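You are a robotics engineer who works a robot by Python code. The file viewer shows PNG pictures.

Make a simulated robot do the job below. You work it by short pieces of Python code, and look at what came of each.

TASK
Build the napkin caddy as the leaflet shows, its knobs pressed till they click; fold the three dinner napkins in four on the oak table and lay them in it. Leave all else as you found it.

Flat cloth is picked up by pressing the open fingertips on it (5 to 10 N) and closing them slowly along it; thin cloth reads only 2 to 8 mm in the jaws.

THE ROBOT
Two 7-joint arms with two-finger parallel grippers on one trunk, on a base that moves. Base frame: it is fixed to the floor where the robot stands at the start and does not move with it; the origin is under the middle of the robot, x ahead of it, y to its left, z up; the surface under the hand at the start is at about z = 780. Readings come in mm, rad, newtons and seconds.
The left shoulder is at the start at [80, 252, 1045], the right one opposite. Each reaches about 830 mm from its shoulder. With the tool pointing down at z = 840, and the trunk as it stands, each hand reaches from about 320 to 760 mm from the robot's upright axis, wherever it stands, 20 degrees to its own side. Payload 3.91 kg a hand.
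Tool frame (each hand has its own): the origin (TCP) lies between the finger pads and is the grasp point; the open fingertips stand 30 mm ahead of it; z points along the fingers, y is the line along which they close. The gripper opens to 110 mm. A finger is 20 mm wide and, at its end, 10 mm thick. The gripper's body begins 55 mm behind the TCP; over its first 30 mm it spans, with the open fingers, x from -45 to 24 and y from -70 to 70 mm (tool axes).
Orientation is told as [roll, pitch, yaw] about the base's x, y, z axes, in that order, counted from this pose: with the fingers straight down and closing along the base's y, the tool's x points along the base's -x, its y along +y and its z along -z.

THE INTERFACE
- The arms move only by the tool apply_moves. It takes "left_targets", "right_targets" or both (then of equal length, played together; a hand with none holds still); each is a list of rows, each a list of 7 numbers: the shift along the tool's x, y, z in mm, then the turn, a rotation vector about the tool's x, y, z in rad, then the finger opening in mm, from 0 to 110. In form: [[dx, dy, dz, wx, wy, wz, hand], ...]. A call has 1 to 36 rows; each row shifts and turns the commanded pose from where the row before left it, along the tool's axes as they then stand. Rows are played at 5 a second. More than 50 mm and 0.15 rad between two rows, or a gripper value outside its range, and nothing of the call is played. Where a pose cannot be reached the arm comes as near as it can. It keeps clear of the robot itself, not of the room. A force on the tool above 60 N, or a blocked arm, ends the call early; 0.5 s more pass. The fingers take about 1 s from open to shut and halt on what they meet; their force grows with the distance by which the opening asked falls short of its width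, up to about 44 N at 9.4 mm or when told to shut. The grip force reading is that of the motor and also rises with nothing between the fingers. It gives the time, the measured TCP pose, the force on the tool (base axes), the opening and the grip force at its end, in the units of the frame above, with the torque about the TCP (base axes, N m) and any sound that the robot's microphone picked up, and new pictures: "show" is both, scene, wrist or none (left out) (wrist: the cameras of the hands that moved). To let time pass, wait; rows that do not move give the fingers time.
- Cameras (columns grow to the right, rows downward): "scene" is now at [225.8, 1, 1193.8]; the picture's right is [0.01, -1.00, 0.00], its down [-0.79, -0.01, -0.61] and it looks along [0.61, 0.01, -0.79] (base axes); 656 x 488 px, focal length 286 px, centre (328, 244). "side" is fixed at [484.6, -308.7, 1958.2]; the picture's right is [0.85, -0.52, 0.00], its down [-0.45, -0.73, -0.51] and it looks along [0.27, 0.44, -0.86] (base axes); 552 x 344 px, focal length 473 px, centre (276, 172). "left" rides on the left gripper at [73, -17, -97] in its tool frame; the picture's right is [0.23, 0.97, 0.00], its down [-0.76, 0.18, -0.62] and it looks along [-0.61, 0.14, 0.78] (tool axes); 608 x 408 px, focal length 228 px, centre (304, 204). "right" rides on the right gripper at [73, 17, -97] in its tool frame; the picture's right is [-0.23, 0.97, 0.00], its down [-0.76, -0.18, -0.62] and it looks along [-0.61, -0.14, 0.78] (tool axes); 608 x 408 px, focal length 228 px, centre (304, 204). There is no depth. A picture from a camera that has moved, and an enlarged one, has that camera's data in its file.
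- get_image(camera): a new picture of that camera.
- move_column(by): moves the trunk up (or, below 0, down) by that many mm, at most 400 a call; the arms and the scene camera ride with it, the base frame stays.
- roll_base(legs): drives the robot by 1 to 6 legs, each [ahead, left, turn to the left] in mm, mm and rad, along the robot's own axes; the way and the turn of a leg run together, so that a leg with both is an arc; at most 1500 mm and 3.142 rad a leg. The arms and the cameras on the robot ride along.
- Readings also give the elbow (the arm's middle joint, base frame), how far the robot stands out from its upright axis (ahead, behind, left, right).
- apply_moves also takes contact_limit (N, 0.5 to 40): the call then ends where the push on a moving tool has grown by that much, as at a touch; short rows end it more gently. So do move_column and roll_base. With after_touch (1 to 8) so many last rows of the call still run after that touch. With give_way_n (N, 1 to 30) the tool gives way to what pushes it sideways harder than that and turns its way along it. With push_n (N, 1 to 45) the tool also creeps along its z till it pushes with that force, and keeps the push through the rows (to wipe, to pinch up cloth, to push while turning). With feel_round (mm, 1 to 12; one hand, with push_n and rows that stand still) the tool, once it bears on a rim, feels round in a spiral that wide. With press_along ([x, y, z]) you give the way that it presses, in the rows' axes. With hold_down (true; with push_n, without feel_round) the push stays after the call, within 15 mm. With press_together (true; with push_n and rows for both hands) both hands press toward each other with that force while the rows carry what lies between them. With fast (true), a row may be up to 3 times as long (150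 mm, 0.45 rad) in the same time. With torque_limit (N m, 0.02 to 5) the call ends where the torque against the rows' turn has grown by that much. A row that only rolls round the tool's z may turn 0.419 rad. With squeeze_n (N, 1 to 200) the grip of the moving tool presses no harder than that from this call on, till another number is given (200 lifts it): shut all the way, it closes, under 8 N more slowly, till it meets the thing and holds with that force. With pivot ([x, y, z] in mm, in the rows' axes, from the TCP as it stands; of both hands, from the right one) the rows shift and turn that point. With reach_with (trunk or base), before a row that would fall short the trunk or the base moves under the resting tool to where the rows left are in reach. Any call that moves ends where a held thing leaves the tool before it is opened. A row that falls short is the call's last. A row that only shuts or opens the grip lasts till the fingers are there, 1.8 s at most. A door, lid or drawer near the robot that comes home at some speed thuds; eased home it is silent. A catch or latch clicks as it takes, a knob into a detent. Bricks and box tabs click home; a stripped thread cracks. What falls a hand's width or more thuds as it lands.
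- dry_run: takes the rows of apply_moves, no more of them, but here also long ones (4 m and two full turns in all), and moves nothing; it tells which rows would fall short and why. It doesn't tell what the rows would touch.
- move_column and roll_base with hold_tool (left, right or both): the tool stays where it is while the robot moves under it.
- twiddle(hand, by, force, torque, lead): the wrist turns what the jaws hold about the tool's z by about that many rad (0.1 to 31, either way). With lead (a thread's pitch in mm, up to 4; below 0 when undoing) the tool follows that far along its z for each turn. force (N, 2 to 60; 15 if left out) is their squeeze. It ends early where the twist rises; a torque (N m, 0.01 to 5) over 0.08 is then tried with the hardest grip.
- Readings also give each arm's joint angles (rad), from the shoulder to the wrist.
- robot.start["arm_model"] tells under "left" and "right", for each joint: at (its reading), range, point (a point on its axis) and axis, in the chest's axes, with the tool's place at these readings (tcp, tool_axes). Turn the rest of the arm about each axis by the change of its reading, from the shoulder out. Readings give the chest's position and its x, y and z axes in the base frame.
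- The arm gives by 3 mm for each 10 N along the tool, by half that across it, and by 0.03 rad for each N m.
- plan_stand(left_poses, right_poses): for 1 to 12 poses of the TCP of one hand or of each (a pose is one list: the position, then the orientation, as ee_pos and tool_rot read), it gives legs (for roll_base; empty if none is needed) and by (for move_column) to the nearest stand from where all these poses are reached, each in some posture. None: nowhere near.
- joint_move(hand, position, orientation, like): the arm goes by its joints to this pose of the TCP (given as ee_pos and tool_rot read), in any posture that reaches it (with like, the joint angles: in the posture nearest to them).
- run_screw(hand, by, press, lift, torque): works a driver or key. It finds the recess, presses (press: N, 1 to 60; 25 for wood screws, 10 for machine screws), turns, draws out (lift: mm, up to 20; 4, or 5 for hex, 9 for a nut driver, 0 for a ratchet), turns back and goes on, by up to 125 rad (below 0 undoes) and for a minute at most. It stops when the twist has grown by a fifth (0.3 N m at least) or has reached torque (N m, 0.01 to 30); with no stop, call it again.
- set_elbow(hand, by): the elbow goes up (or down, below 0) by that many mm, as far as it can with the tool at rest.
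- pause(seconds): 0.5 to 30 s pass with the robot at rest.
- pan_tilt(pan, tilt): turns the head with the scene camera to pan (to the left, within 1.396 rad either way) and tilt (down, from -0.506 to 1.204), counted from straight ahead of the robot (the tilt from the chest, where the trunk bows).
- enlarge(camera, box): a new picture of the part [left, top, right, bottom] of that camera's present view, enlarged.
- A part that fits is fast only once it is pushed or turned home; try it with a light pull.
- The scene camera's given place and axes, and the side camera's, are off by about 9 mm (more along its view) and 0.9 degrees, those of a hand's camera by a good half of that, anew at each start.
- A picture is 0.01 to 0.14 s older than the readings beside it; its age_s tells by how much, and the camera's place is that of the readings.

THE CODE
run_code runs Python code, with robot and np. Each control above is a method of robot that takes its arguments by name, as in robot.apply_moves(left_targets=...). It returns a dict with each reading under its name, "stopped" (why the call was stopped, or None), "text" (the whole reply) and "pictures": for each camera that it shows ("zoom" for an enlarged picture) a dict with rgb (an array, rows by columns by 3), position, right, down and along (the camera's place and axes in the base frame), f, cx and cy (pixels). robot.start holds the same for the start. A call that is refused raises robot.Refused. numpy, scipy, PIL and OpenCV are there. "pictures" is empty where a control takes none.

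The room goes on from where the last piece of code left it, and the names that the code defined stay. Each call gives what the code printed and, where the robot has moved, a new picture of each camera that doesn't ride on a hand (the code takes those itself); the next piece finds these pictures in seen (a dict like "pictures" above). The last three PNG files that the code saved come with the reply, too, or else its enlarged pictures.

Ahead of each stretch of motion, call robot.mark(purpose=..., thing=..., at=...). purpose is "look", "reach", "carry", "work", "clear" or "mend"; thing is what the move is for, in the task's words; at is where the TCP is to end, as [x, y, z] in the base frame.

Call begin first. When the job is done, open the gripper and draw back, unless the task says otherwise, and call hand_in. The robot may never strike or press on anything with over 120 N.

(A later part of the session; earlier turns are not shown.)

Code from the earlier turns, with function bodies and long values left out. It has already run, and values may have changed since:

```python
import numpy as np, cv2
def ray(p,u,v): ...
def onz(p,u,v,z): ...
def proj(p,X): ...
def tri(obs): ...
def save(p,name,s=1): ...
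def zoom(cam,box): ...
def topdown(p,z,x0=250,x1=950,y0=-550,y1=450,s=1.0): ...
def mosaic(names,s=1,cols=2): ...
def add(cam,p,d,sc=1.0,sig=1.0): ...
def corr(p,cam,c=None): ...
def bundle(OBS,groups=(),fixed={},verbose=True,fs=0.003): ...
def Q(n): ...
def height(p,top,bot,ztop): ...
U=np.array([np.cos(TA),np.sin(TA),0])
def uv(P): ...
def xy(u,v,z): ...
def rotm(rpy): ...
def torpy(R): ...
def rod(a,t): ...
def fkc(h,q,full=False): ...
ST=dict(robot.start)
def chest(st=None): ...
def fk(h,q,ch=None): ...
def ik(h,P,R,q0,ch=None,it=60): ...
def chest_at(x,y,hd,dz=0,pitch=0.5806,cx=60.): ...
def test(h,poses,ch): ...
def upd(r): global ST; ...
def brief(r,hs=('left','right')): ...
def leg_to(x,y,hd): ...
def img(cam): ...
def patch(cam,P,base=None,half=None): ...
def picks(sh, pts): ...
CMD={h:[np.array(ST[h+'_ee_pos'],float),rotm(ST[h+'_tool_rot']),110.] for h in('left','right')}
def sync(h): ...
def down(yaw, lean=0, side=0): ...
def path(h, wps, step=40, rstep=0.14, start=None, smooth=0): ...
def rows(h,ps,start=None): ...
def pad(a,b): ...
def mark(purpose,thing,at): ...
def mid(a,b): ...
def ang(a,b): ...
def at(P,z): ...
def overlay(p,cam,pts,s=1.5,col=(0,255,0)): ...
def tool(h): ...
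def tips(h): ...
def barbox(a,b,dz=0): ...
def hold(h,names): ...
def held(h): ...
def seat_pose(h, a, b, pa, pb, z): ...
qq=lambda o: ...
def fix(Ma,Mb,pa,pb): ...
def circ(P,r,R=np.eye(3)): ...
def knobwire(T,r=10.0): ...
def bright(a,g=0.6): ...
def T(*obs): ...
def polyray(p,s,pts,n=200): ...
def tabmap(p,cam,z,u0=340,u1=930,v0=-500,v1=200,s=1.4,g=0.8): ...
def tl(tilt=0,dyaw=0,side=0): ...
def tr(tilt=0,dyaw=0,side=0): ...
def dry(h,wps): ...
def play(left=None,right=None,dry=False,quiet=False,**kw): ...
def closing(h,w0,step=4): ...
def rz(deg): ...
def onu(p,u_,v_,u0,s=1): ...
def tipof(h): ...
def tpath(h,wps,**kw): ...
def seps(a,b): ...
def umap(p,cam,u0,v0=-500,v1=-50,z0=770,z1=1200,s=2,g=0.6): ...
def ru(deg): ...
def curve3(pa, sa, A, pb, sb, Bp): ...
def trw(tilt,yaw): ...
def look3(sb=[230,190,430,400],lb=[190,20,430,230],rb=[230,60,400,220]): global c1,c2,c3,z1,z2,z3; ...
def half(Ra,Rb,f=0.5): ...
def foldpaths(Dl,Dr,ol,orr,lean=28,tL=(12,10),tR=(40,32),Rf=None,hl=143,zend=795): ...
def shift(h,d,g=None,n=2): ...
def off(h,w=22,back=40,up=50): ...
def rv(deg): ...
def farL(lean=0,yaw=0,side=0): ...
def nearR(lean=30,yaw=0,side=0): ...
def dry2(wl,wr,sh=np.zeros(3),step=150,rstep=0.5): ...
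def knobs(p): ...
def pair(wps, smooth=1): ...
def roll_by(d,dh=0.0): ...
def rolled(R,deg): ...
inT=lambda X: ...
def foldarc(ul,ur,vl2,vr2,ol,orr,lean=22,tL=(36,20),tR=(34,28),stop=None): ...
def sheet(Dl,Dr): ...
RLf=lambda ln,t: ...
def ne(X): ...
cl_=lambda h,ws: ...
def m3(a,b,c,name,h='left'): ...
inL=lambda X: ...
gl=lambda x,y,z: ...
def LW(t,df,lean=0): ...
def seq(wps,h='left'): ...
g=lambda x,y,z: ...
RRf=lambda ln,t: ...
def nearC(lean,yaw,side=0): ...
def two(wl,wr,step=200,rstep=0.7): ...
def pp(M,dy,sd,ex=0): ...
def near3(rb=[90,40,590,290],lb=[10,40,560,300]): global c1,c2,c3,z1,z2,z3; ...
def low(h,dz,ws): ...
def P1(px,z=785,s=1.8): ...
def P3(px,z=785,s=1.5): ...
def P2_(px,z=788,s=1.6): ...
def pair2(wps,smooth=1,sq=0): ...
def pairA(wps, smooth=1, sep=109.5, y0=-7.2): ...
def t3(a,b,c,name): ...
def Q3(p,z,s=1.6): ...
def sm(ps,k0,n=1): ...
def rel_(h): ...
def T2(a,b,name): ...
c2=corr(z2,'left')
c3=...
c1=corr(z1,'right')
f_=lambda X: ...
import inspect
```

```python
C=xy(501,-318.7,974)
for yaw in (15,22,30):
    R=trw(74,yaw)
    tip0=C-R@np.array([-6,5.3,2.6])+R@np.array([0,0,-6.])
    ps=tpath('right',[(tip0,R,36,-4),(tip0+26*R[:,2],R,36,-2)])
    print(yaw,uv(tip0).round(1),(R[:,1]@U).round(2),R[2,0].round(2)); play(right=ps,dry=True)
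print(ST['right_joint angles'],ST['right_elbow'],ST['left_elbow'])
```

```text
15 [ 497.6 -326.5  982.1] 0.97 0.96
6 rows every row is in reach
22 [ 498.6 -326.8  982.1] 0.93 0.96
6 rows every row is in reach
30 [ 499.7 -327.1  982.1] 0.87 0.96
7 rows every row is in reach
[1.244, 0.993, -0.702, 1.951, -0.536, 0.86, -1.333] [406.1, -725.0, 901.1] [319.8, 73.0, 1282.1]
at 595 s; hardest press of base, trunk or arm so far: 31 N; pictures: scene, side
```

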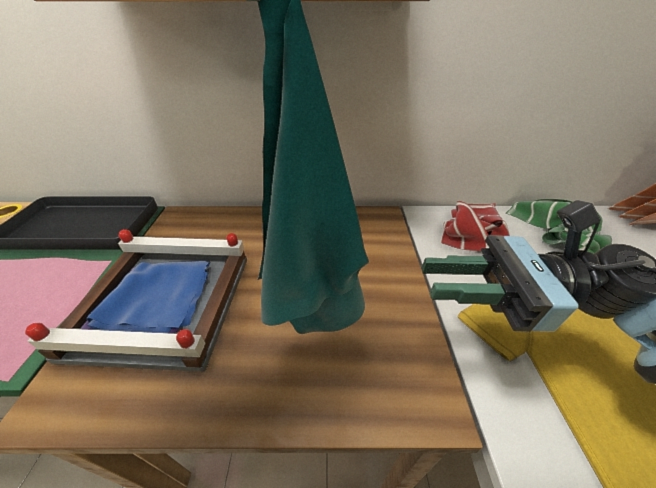

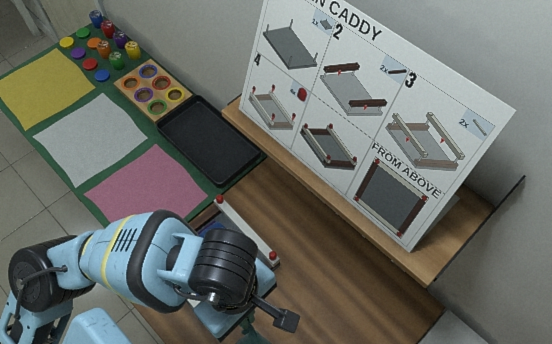

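```python
R=trw(74,28)
tip0=C-R@np.array([-6,5.3,2.6])+R@np.array([0,-4,-6.])
mark('reach','teal napkin',tip0+26*R[:,2]-30*R[:,2])
ps=tpath('right',[(tip0-22*R[:,2],R,34,-4),(tip0,R,34,-2)],smooth=1)
r=play(right=ps); print(r['right_elbow'])
look3([330,205,430,295],[295,10,365,70],[250,100,390,260])
```

```text
t 597.1 stopped: None
right [573.7, -240.0, 988.5] [-0.017, 1.293, -0.89] F [-0.3, -0.4, -0.1] T [0.02, 0.0, -0.06] w 33.7 gf 0.1 q [ 1.73  0.63 -0.94  1.58 -0.72  1.4  -1.14]
{"right joints allow a turn about the tool's z of": [5.061, -2.094], 'hardest press of base, trunk or arm so far': '31 N'}
[508.9, -608.9, 944.0]
at 597 s; hardest press of base, trunk or arm so far: 31 N; pictures: scene, side, a.png, b.png, c.png
```

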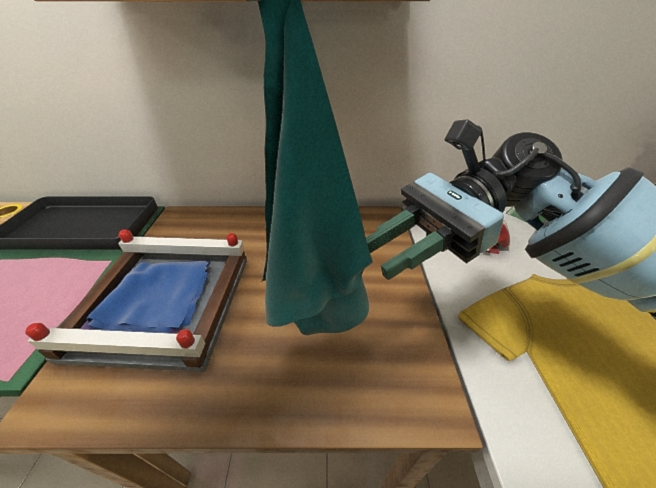

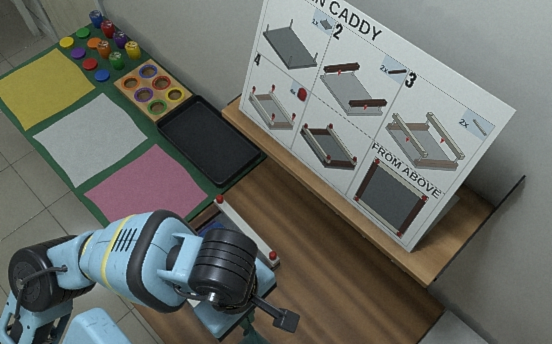

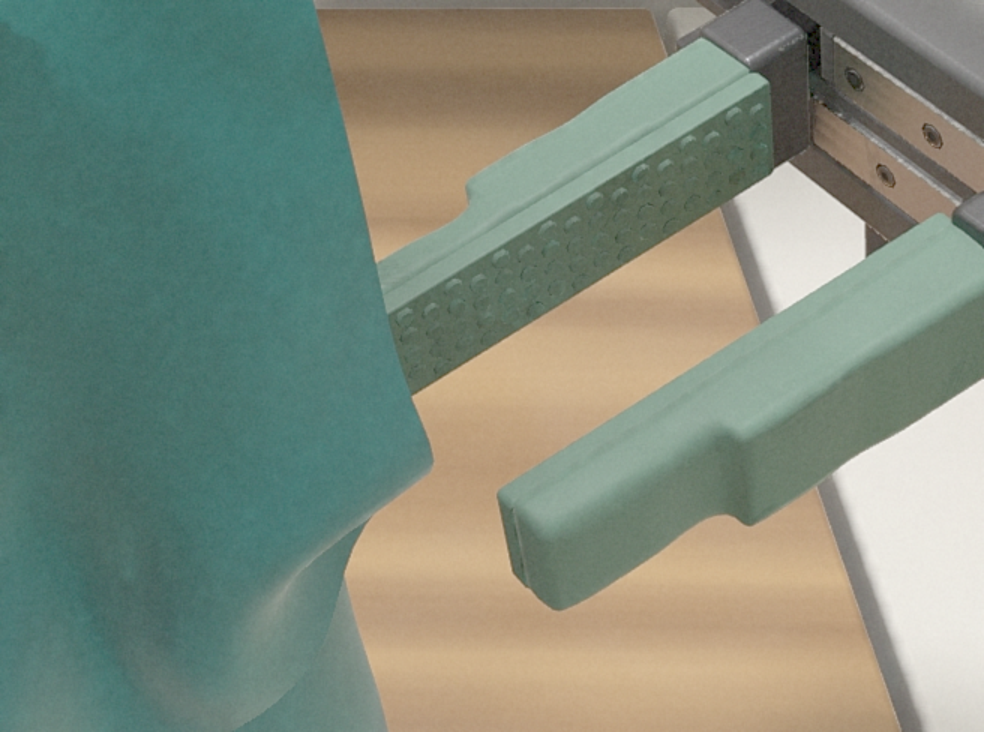

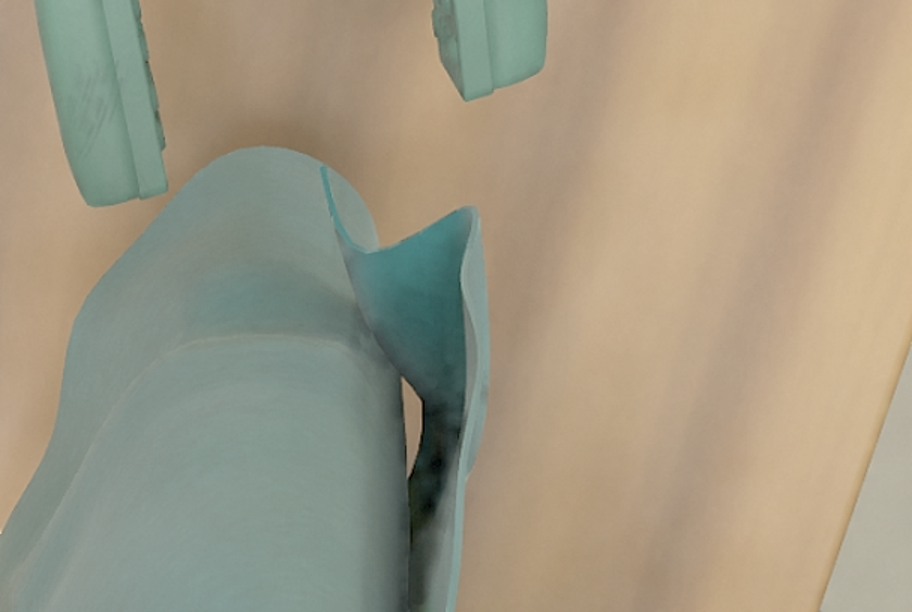

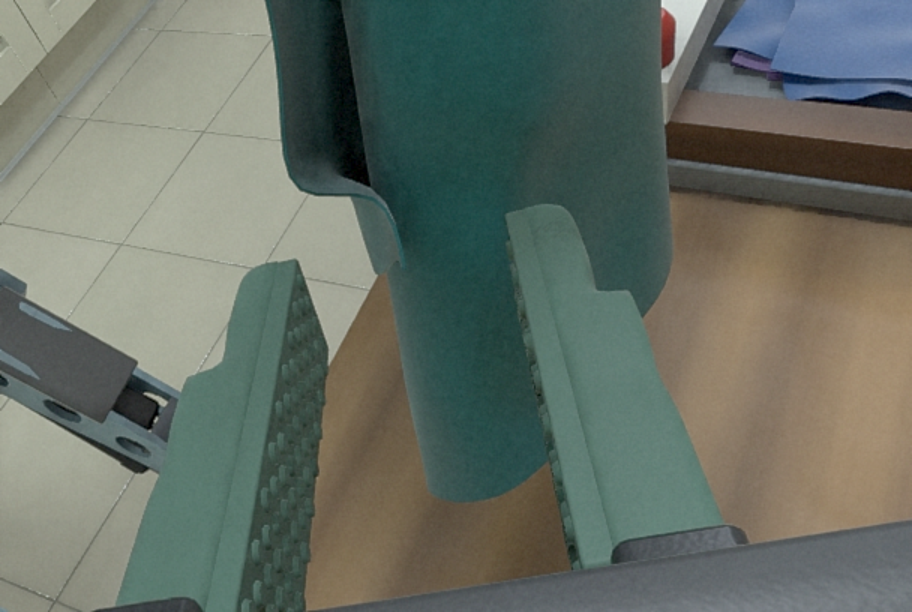

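```python
m3(None,(324,167),(401,263),'tip','right')
m3(None,(366,253),(372,188),'bend2','right')
m3((432,462),(470,207),(298,188),'bend1','right')
m3((498,492),(467,101),(297,260),'near finger top inner','right')
m3(None,(168,193),(506,214),'far finger top inner','right')
m3((513,570),(437,35),(328,350),'near finger bottom inner','right')
m3((250,720),None,(378,274),'lobe','right')
```

```text
tip lr[-3.7  1.2  7. ]e1.9
bend2 lr[ 8.5 -1.2 13.7]e2.0
bend1 sl[ 19.9 -13.6  10.9]e1.9 sr[14.  -9.8 10.1]e1.5 lr[ 12.5 -13.5  11.5]e2.0
near finger top inner sl[  9.5 -15.9   3.5]e2.0 sr[  4.2 -12.5   2.9]e1.3 lr[  2.9 -15.9   3.7]e1.9
far finger top inner lr[ 3.6 20.7  3. ]e2.2
near finger bottom inner sl[-10.9 -15.2   1.8]e3.2 sr[-15.  -12.3   2.4]e1.6 lr[-14.7 -15.4   0.3]e2.1
lobe sr[-24.5  -5.1  43.7]e2.3
at 597 s; hardest press of base, trunk or arm so far: 31 N; pictures: none, as the robot has not moved
```

```python
R=CMD['right'][1]; t=tipof('right')+R@np.array([1.0,-2.5,22.])
r=play(right=tpath('right',[(t,R,34,-3)]))
look3([330,205,430,295],[295,10,365,70],[250,100,390,260])
```

```text
t 598.7 stopped: None
right [558.4, -225.7, 983.1] [-0.017, 1.293, -0.892] F [0.0, -0.4, -0.3] T [0.03, 0.03, -0.03] w 33.7 gf 0.1 q [ 1.72  0.62 -0.95  1.63 -0.75  1.35 -1.12]
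{"right joints allow a turn about the tool's z of": [5.061, -2.094], 'hardest press of base, trunk or arm so far': '31 N'}
at 599 s; hardest press of base, trunk or arm so far: 31 N; pictures: scene, side, a.png, b.png, c.png
```

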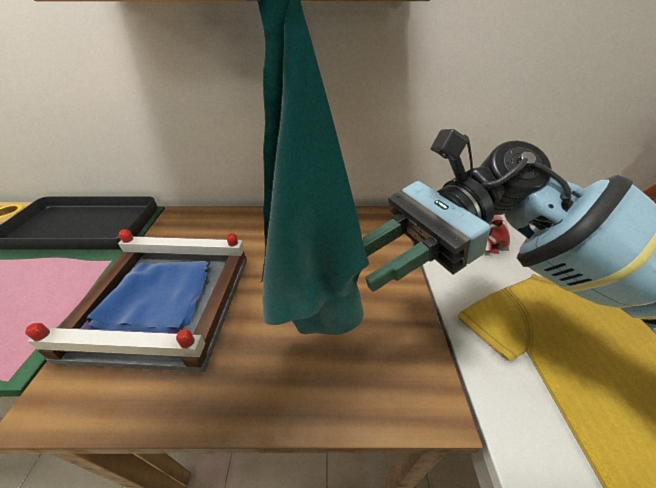

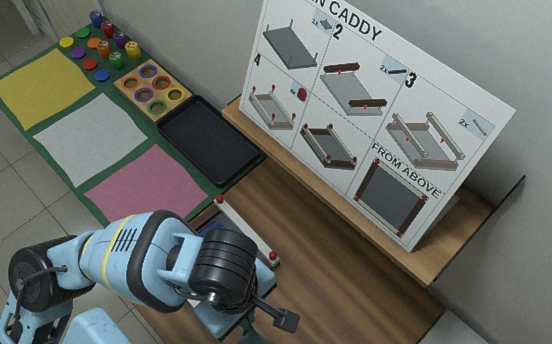

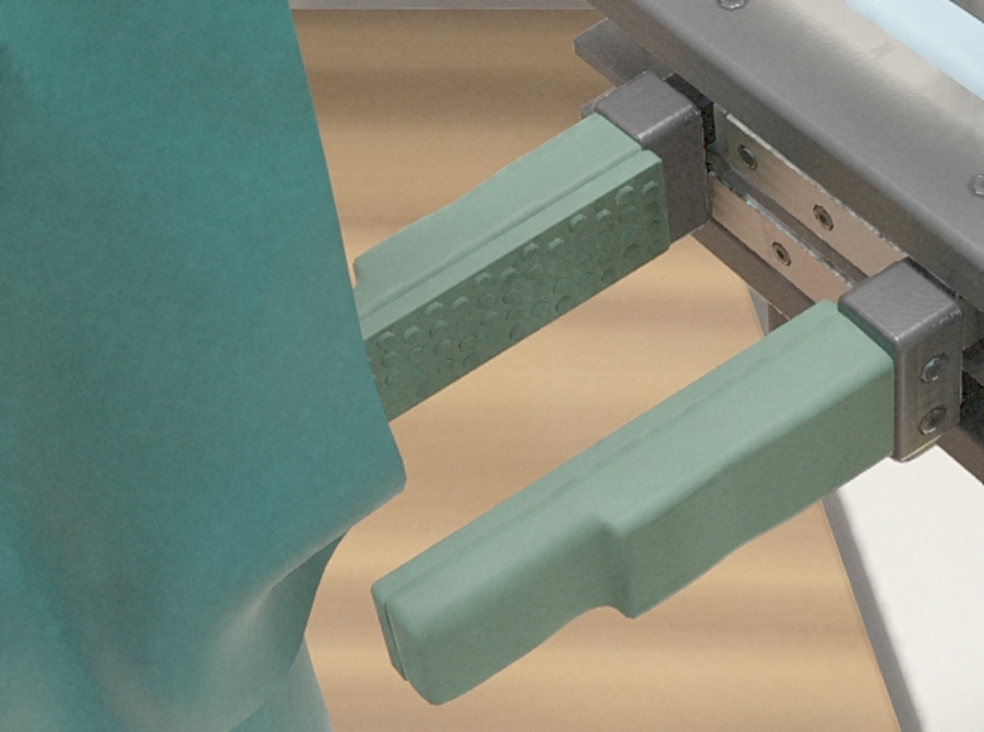

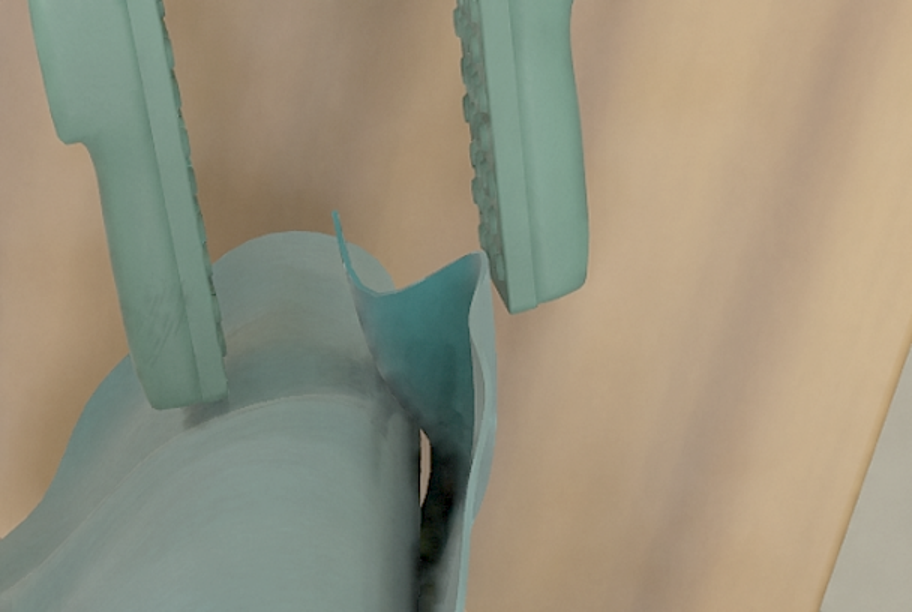

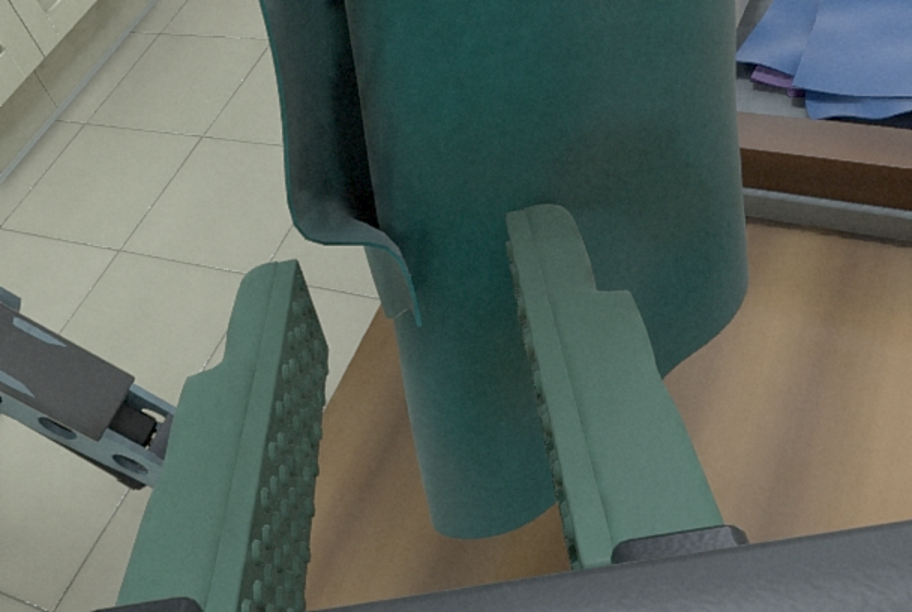

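```python
m3(None,(336,211),(419,327),'tip','right')
P,R,g=CMD['right']
mark('reach','teal napkin',P)
r=play(right=[[P,R,24],[P,R,14],[P,R,0]])
look3([330,205,430,295],[295,10,365,70],[250,100,390,260])
```

```text
tip lr[-7.   3.1 -9.2]e2.2
t 600.0 stopped: None
right [558.3, -225.9, 983.3] [-0.001, 1.291, -0.871] F [-0.2, 0.1, -0.3] T [0.01, 0.01, -0.01] w 1.0 gf 43.9 q [ 1.73  0.63 -0.97  1.63 -0.73  1.34 -1.13]
{'left_mean force': [-0.11, -0.2, -0.12], 'right_mean force': [-0.22, -0.12, -0.18], "right joints allow a turn about the tool's z of": [5.061, -2.094], 'hardest press of base, trunk or arm so far': '31 N'}
at 601 s; hardest press of base, trunk or arm so far: 31 N; pictures: scene, side, a.png, b.png, c.png
```

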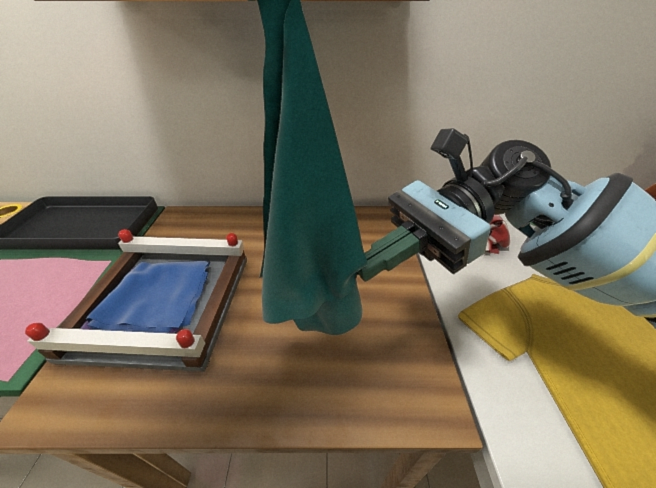

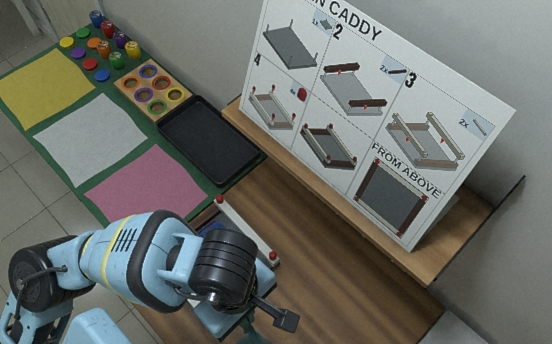

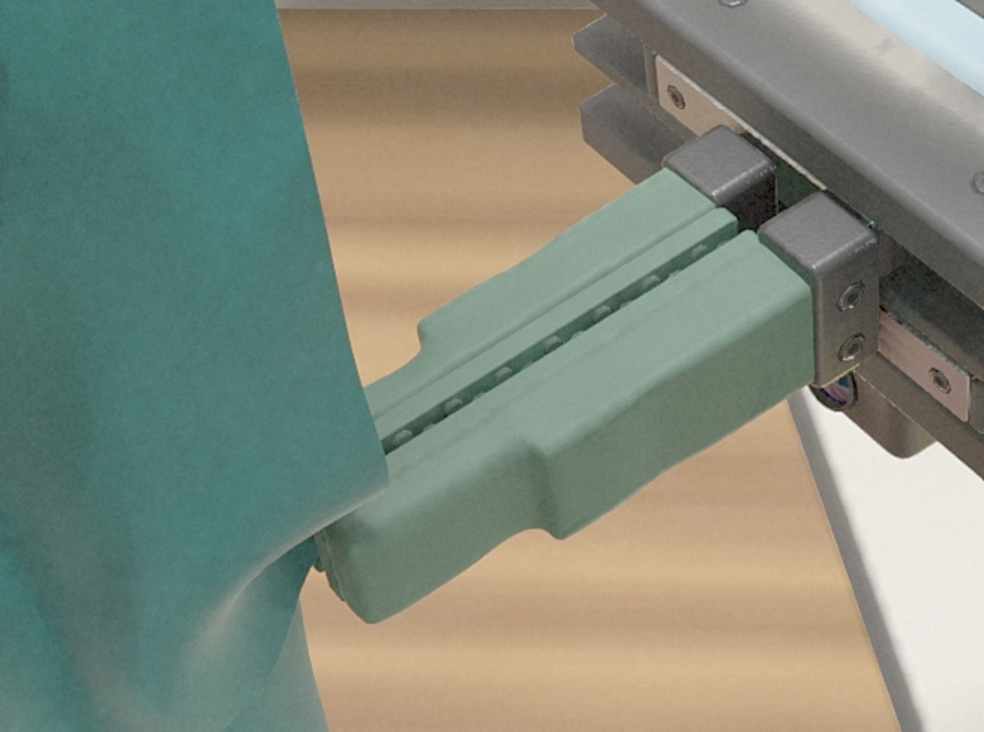

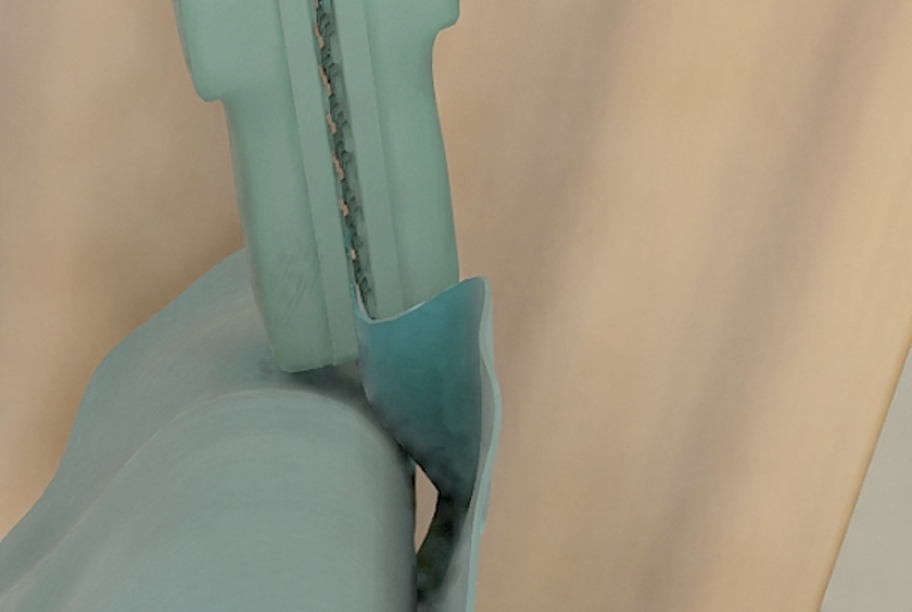

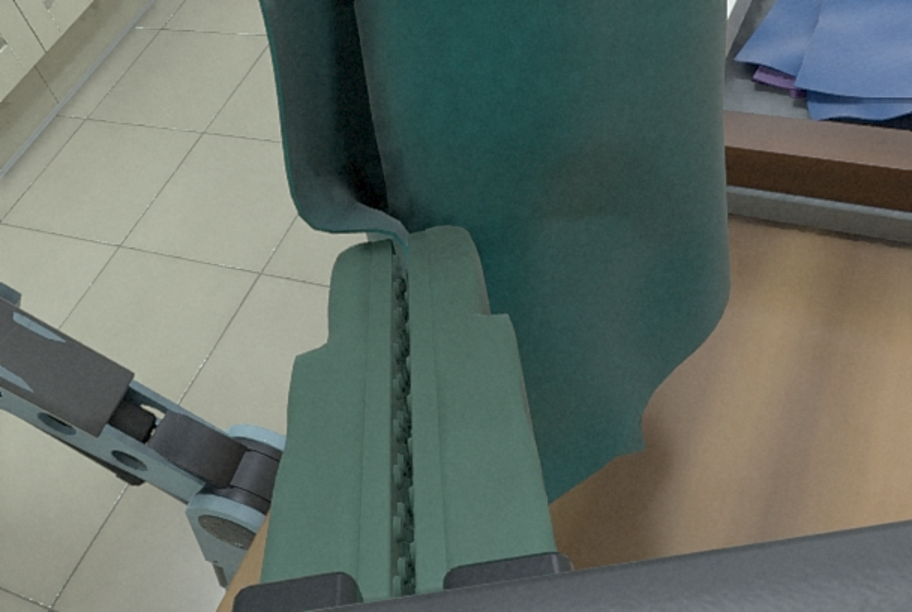

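```python
print(ST['left_grip_width'])
a=tpath('left',[(xy(485,-215,1197),tl(8),0,-3),(xy(476,-180,1168),tl(14),0,-3),(xy(468,-142,1114),tl(22),0,-4)],smooth=1)
b=tpath('right',[(xy(487,-345,1017),trw(62,18),0,-3),(xy(476,-385,1074),trw(44,8),0,-3),(xy(468,-399,1114),tr(26),0,-4)],smooth=1)
print(len(a),len(b),seps(a,b)); r=play(a,b,dry=True)
if 'every row is in reach' in r['text']:
    mark('work','teal napkin',b[-1][0]); r=play(a,b); print(r['left_elbow'],r['right_elbow'])
    save(bright(zoom('scene',[150,0,520,400]),0.6),'a.png',1.3); save(bright(img('left'),0.7),'b.png',1.3); save(bright(img('right'),0.7),'c.png',1.3)
```

```text
1.7
10 10 [232. 226. 221. 217. 218. 223. 229. 236. 245. 257.]
10 rows every row is in reach
t 603.2 stopped: None
left [484.5, -29.5, 1141.7] [0.0, 0.384, 1.789] F [-0.3, 0.0, 0.1] T [0.01, -0.07, 0.03] w 1.7 gf 44.3 q [ 2.7   0.73 -1.44  1.72 -0.9   1.62 -0.41]
right [545.7, -305.0, 1138.9] [-0.003, 0.45, -1.358] F [-0.2, 0.2, -0.7] T [0.0, -0.01, 0.03] w 1.0 gf 43.7 q [ 2.44  0.71 -1.1   1.75 -1.03  1.72 -0.29]
{"left joints allow a turn about the tool's z of": [2.793, -3.491], "right joints allow a turn about the tool's z of": [3.491, -2.793], 'hardest press of base, trunk or arm so far': '31 N'}
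[277.0, 240.9, 1184.9] [503.2, -631.0, 1132.1]
at 604 s; hardest press of base, trunk or arm so far: 31 N; pictures: scene, side, a.png, b.png, c.png
```

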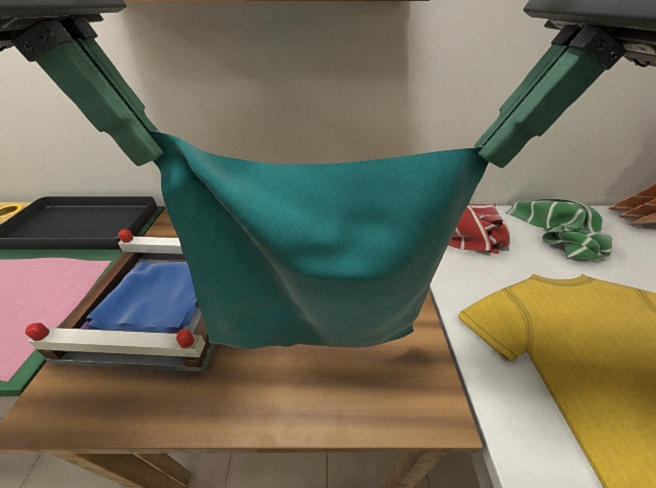

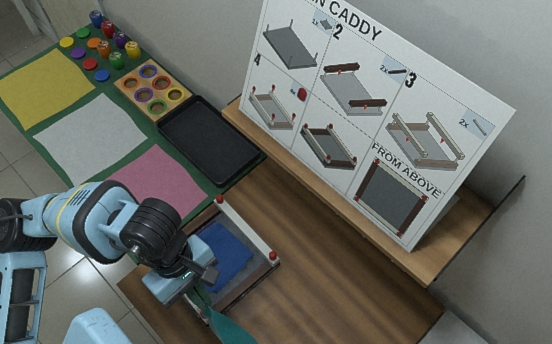

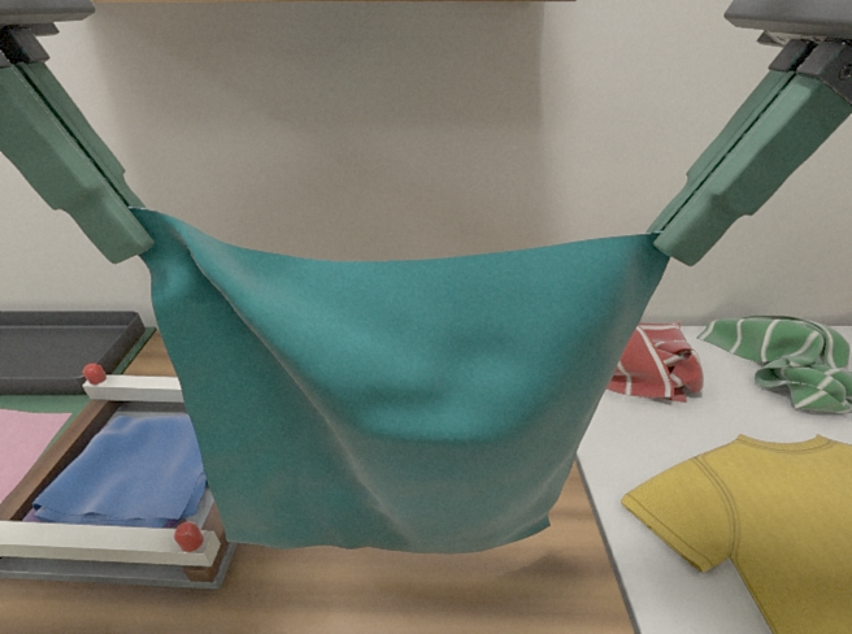

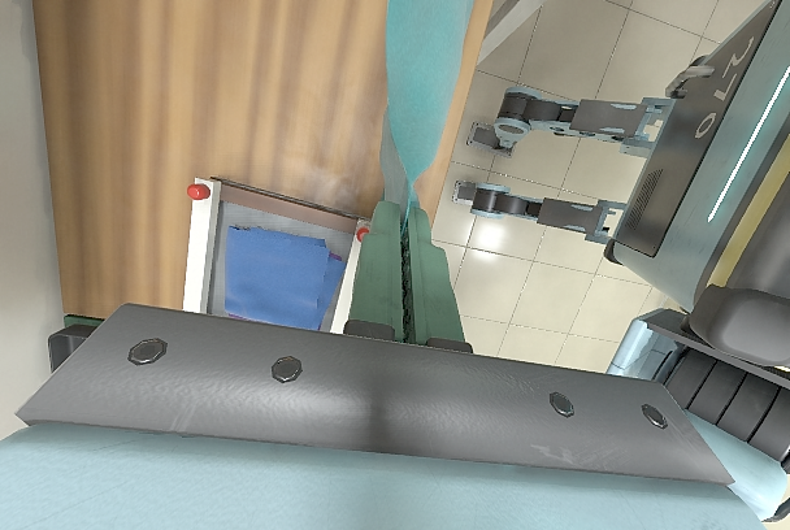

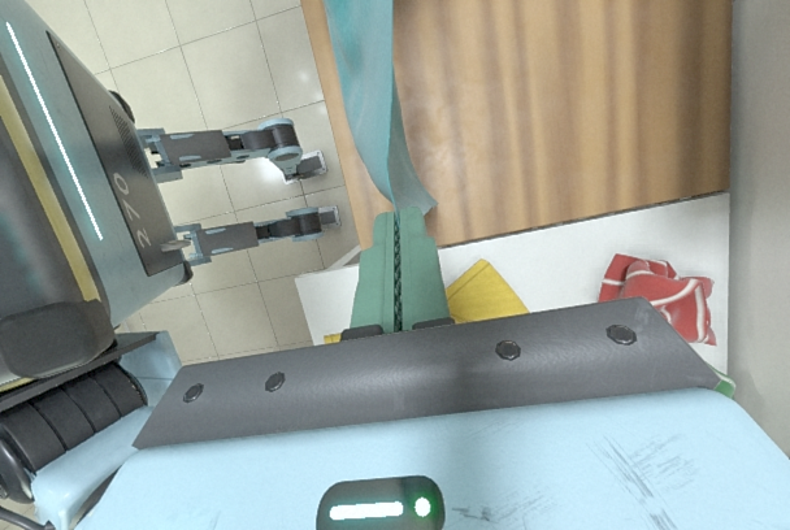

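```python
look3([150,110,500,200],[230,0,400,190],[220,0,390,190])
```

```text
at 605 s; hardest press of base, trunk or arm so far: 31 N; pictures: a.png, b.png, c.png
```

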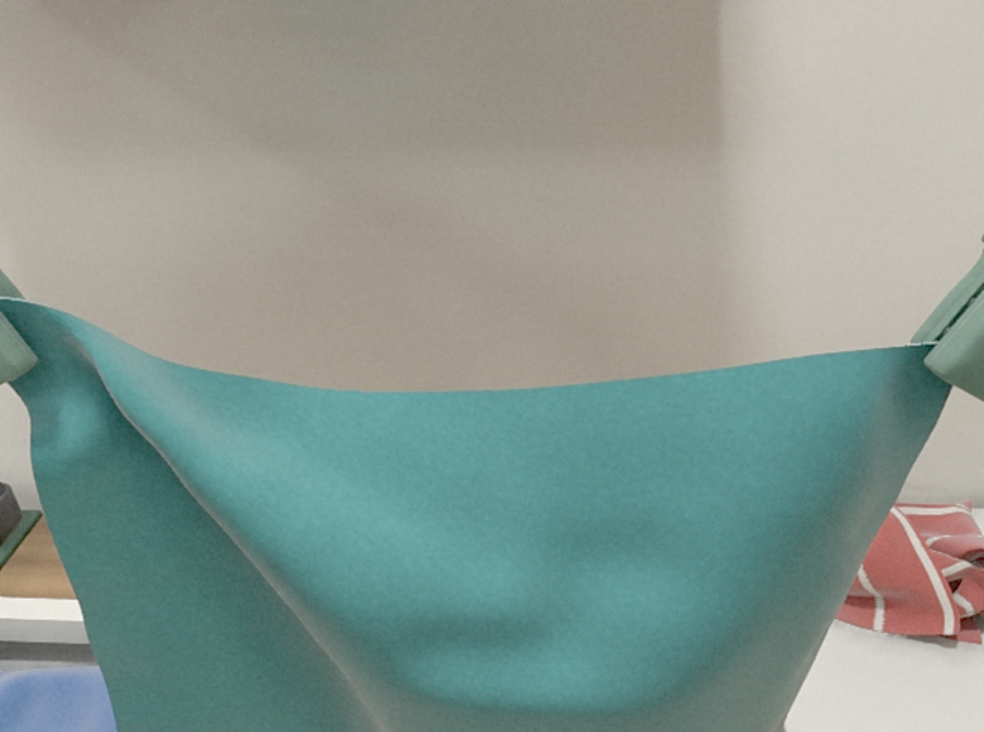

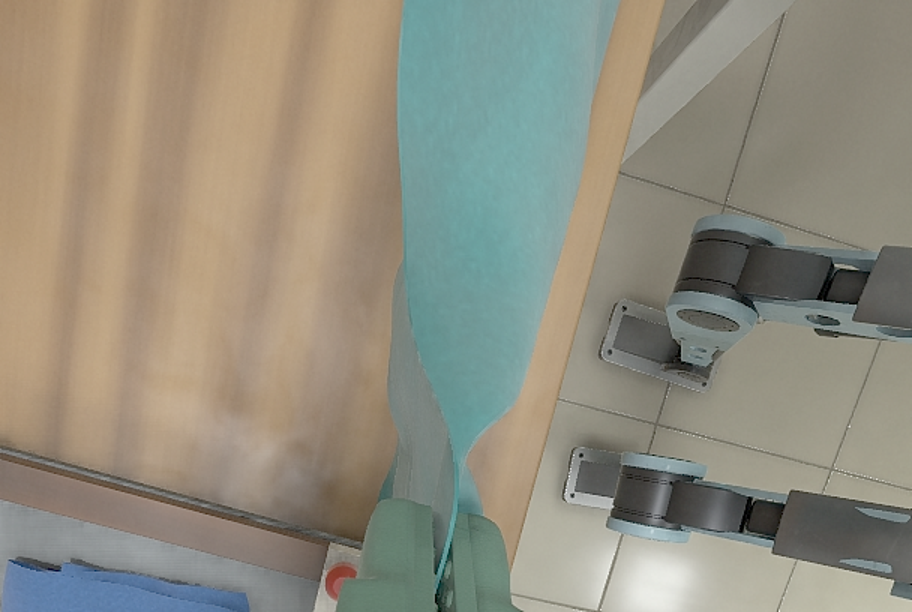

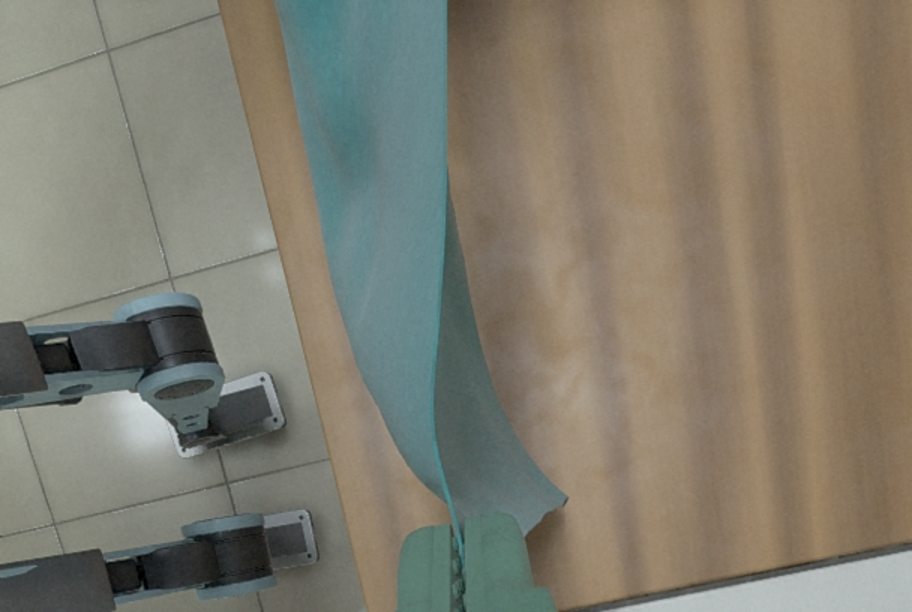

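```python
prof=[(400,1112,3),(347,1085,2),(342,1040,2),(400,1003,3),(540,918,6),(668,871,7)]
def dragp(tls,trs,dzl=-5):
    wl=[(xy(u,-138,z+dzl),tl(t),0,-n) for (u,z,n),t in zip(prof,tls)]
    wr=[(xy(u,-402,z+2),tr(t),0,-n) for (u,z,n),t in zip(prof,trs)]
    return tpath('left',wl,smooth=2),tpath('right',wr,smooth=2)
for tls,trs in(([16]*6,[27,28,28,28,26,24]),([22,24,24,22,17,15],[29,31,31,30,26,24])):
    a,b=dragp(tls,trs); print(seps(a,b)); play(a,b,dry=True)
print(ST['stands out'])
```

```text
[259. 262. 263. 264. 264. 264. 264. 264. 264. 264. 264. 264. 264. 264. 264. 264. 264. 264. 264. 264. 264. 264. 264.]
23 rows every row is in reach
[259. 262. 263. 264. 264. 264. 264. 264. 264. 264. 264. 264. 264. 264. 264. 264. 264. 264. 264. 264. 264. 264. 264.]
23 rows every row is in reach
[510.0, 320.0, 520.0, 520.0]
at 605 s; hardest press of base, trunk or arm so far: 31 N; pictures: scene, side
```

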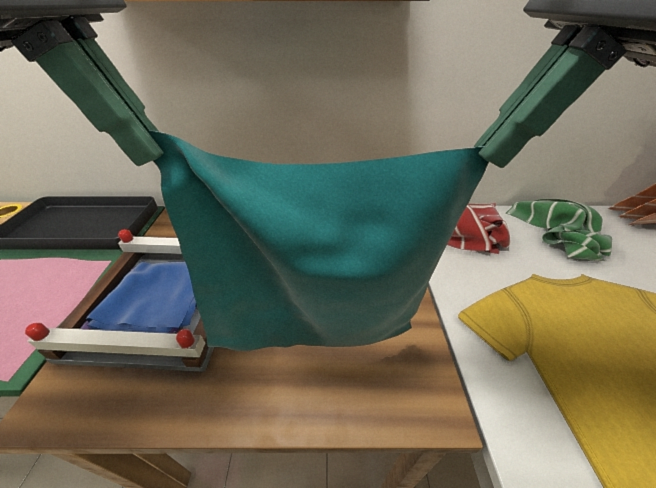

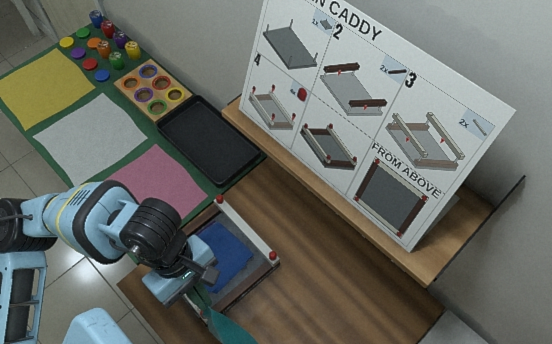

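```python
look3([180,280,440,380],[230,0,400,190],[290,100,380,190])
```

```text
at 605 s; hardest press of base, trunk or arm so far: 31 N; pictures: a.png, b.png, c.png
```

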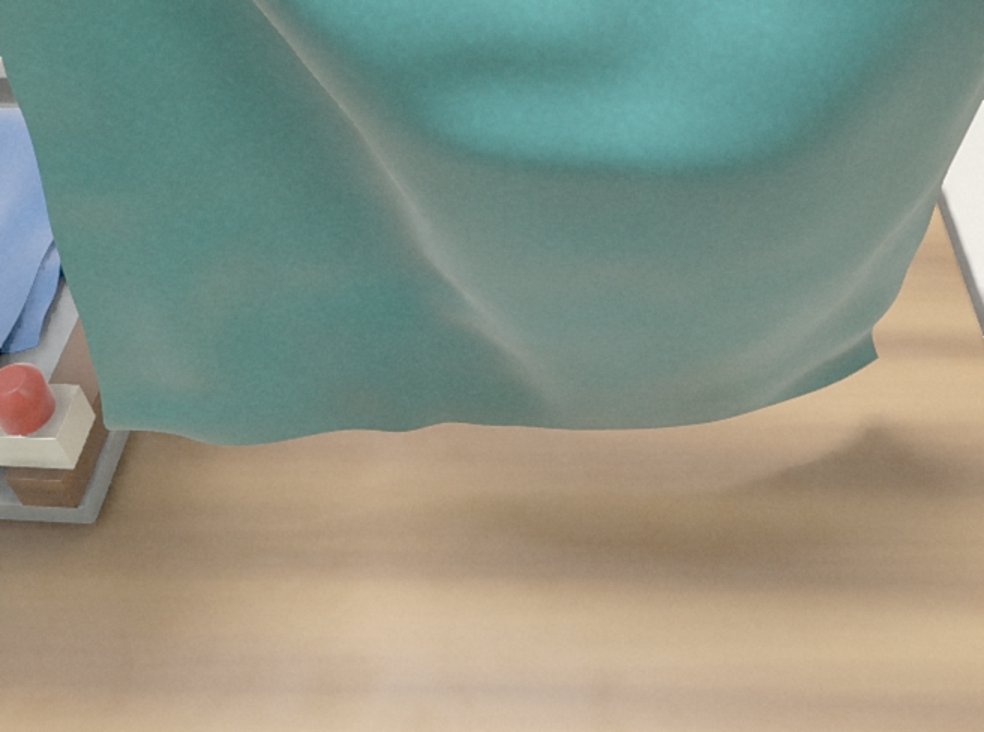

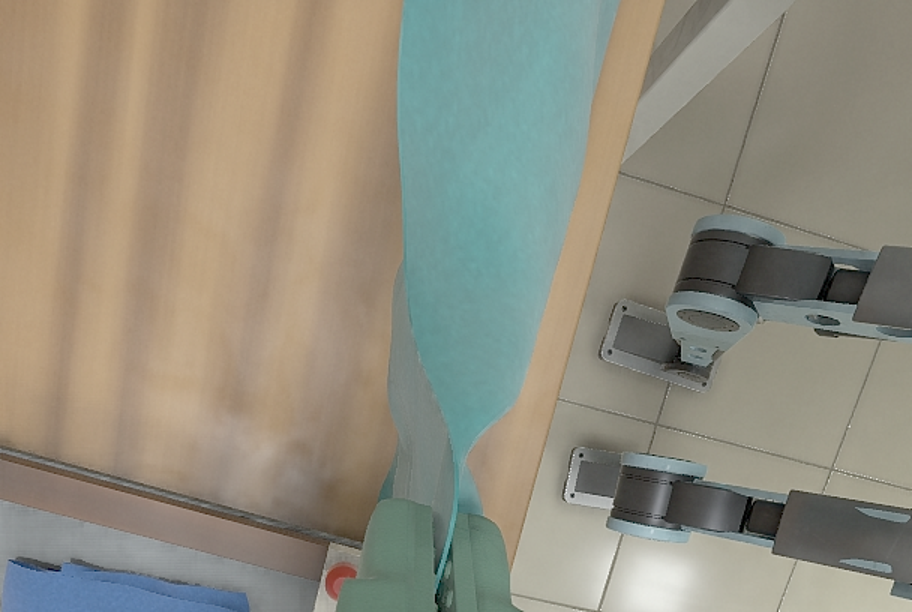

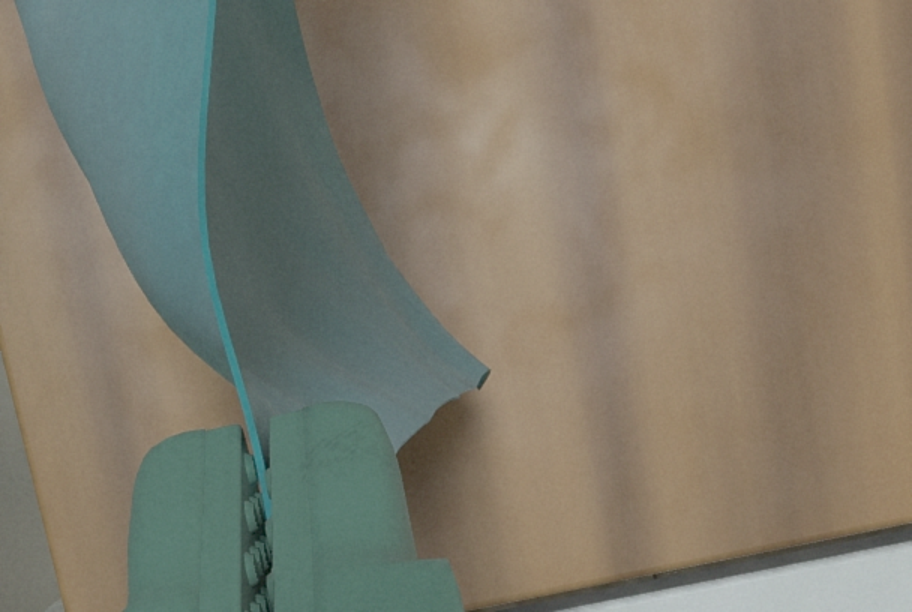

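```python
t3((877,358),None,(489,372),'lower right corner')
def dragq(prof,tls,trs,lns,dzl=-5):
    wl=[(xy(u,-138,z+dzl),ru(l)@tl(t),0,-n) for (u,z,n),t,l in zip(prof,tls,lns)]
    wr=[(xy(u,-402,z+2),ru(l)@tr(t),0,-n) for (u,z,n),t,l in zip(prof,trs,lns)]
    return tpath('left',wl,smooth=2),tpath('right',wr,smooth=2)
for u0,ln in((305,-14),(315,-10),(325,-6)):
    prof=[(400,1108,3),(u0+8,1088,3),(u0,1030,3),(385,1000,3),(540,918,6),(668,871,7)]
    a,b=dragq(prof,[17]*6,[27,28,28,28,26,24],[ln/3,ln,ln,ln/2,0,0]); print(u0); play(a,b,dry=True)
```

```text
lower right corner sr[ 511.8 -404.   820.2]e1.5
305
25 rows every row is in reach
315
25 rows every row is in reach
325
25 rows every row is in reach
at 605 s; hardest press of base, trunk or arm so far: 31 N; pictures: scene, side
```

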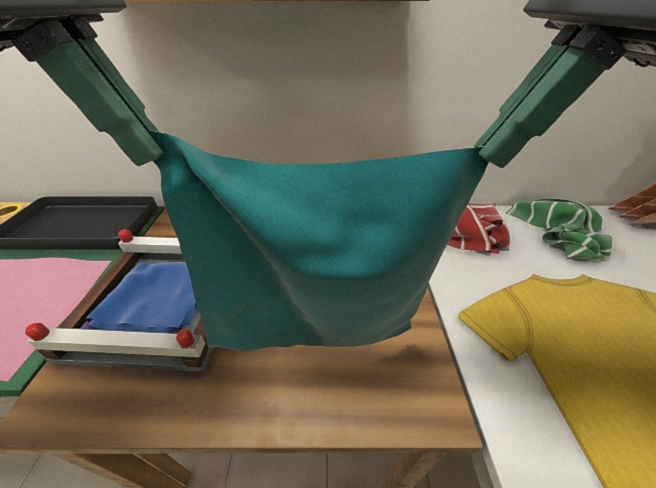

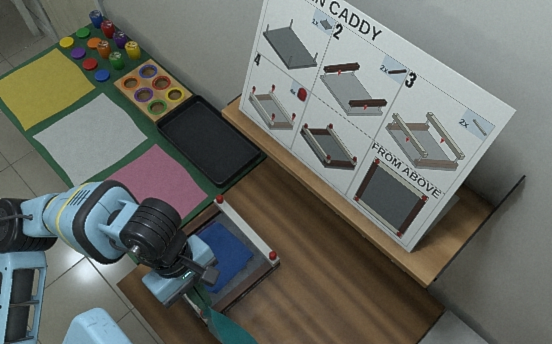

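```python
prof=[(400,1114,3),(312,1106,3),(303,1034,3),(385,1002,3),(540,918,6),(668,871,7)]
a,b=dragq(prof,[17]*6,[27,28,28,28,26,24],[-4,-13,-13,-7,0,0]); print([tuple(uv(p[0]+30*p[1][:,2])[[0,2]].round()) for p in b]); r=play(a,b,dry=True)
if 'every row is in reach' in r['text']:
    mark('work','teal napkin',b[-1][0]); r=play(a,b); print(r['left_elbow'],r['right_elbow'])
    z3=zoom('scene',[170,190,490,440]); c3=corr(z3,'scene'); save(bright(z3,0.6),'a.png',1.5); save(tabmap(img('scene'),'scene',784,u0=350,u1=760,v0=-480,v1=-60,s=2),'b.png')
```

```text
[(np.float64(445.0), np.float64(1115.0)), (np.float64(422.0), np.float64(1115.0)), (np.float64(398.0), np.float64(1115.0)), (np.float64(370.0), np.float64(1113.0)), (np.float64(343.0), np.float64(1109.0)), (np.float64(322.0), np.float64(1100.0)), (np.float64(311.0), np.float64(1083.0)), (np.float64(308.0), np.float64(1061.0)), (np.float64(314.0), np.float64(1041.0)), (np.float64(332.0), np.float64(1026.0)), (np.float64(358.0), np.float64(1014.0)), (np.float64(384.0), np.float64(1003.0)), (np.float64(411.0), np.float64(990.0)), (np.float64(437.0), np.float64(976.0)), (np.float64(463.0), np.float64(962.0)), (np.float64(488.0), np.float64(948.0)), (np.float64(514.0), np.float64(934.0)), (np.float64(537.0), np.float64(923.0)), (np.float64(558.0), np.float64(914.0)), (np.float64(577.0), np.float64(907.0)), (np.float64(595.0), np.float64(900.0)), (np.float64(613.0), np.float64(893.0)), (np.float64(631.0), np.float64(886.0)), (np.float64(650.0), np.float64(880.0)), (np.float64(668.0), np.float64(873.0))]
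25 rows every row is in reach
t 610.1 stopped: None
left [679.2, 15.9, 894.0] [0.007, 0.298, 1.787] F [0.3, -0.4, 0.1] T [0.04, 0.07, 0.0] w 1.7 gf 44.3 q [ 2.2   0.44 -1.54  1.12 -1.32  1.45 -0.91]
right [741.2, -265.4, 898.2] [-0.005, 0.419, -1.36] F [-0.4, -0.3, -0.3] T [0.03, -0.04, 0.01] w 1.0 gf 43.9 q [ 2.09  0.49 -1.34  1.15 -1.38  1.47 -0.9 ]
{"left joints allow a turn about the tool's z of": [2.094, -4.014], "right joints allow a turn about the tool's z of": [4.014, -2.094], 'hardest press of base, trunk or arm so far': '31 N'}
[380.0, 177.8, 1056.0] [540.0, -554.3, 1028.1]
at 610 s; hardest press of base, trunk or arm so far: 31 N; pictures: scene, side, a.png, b.png
```

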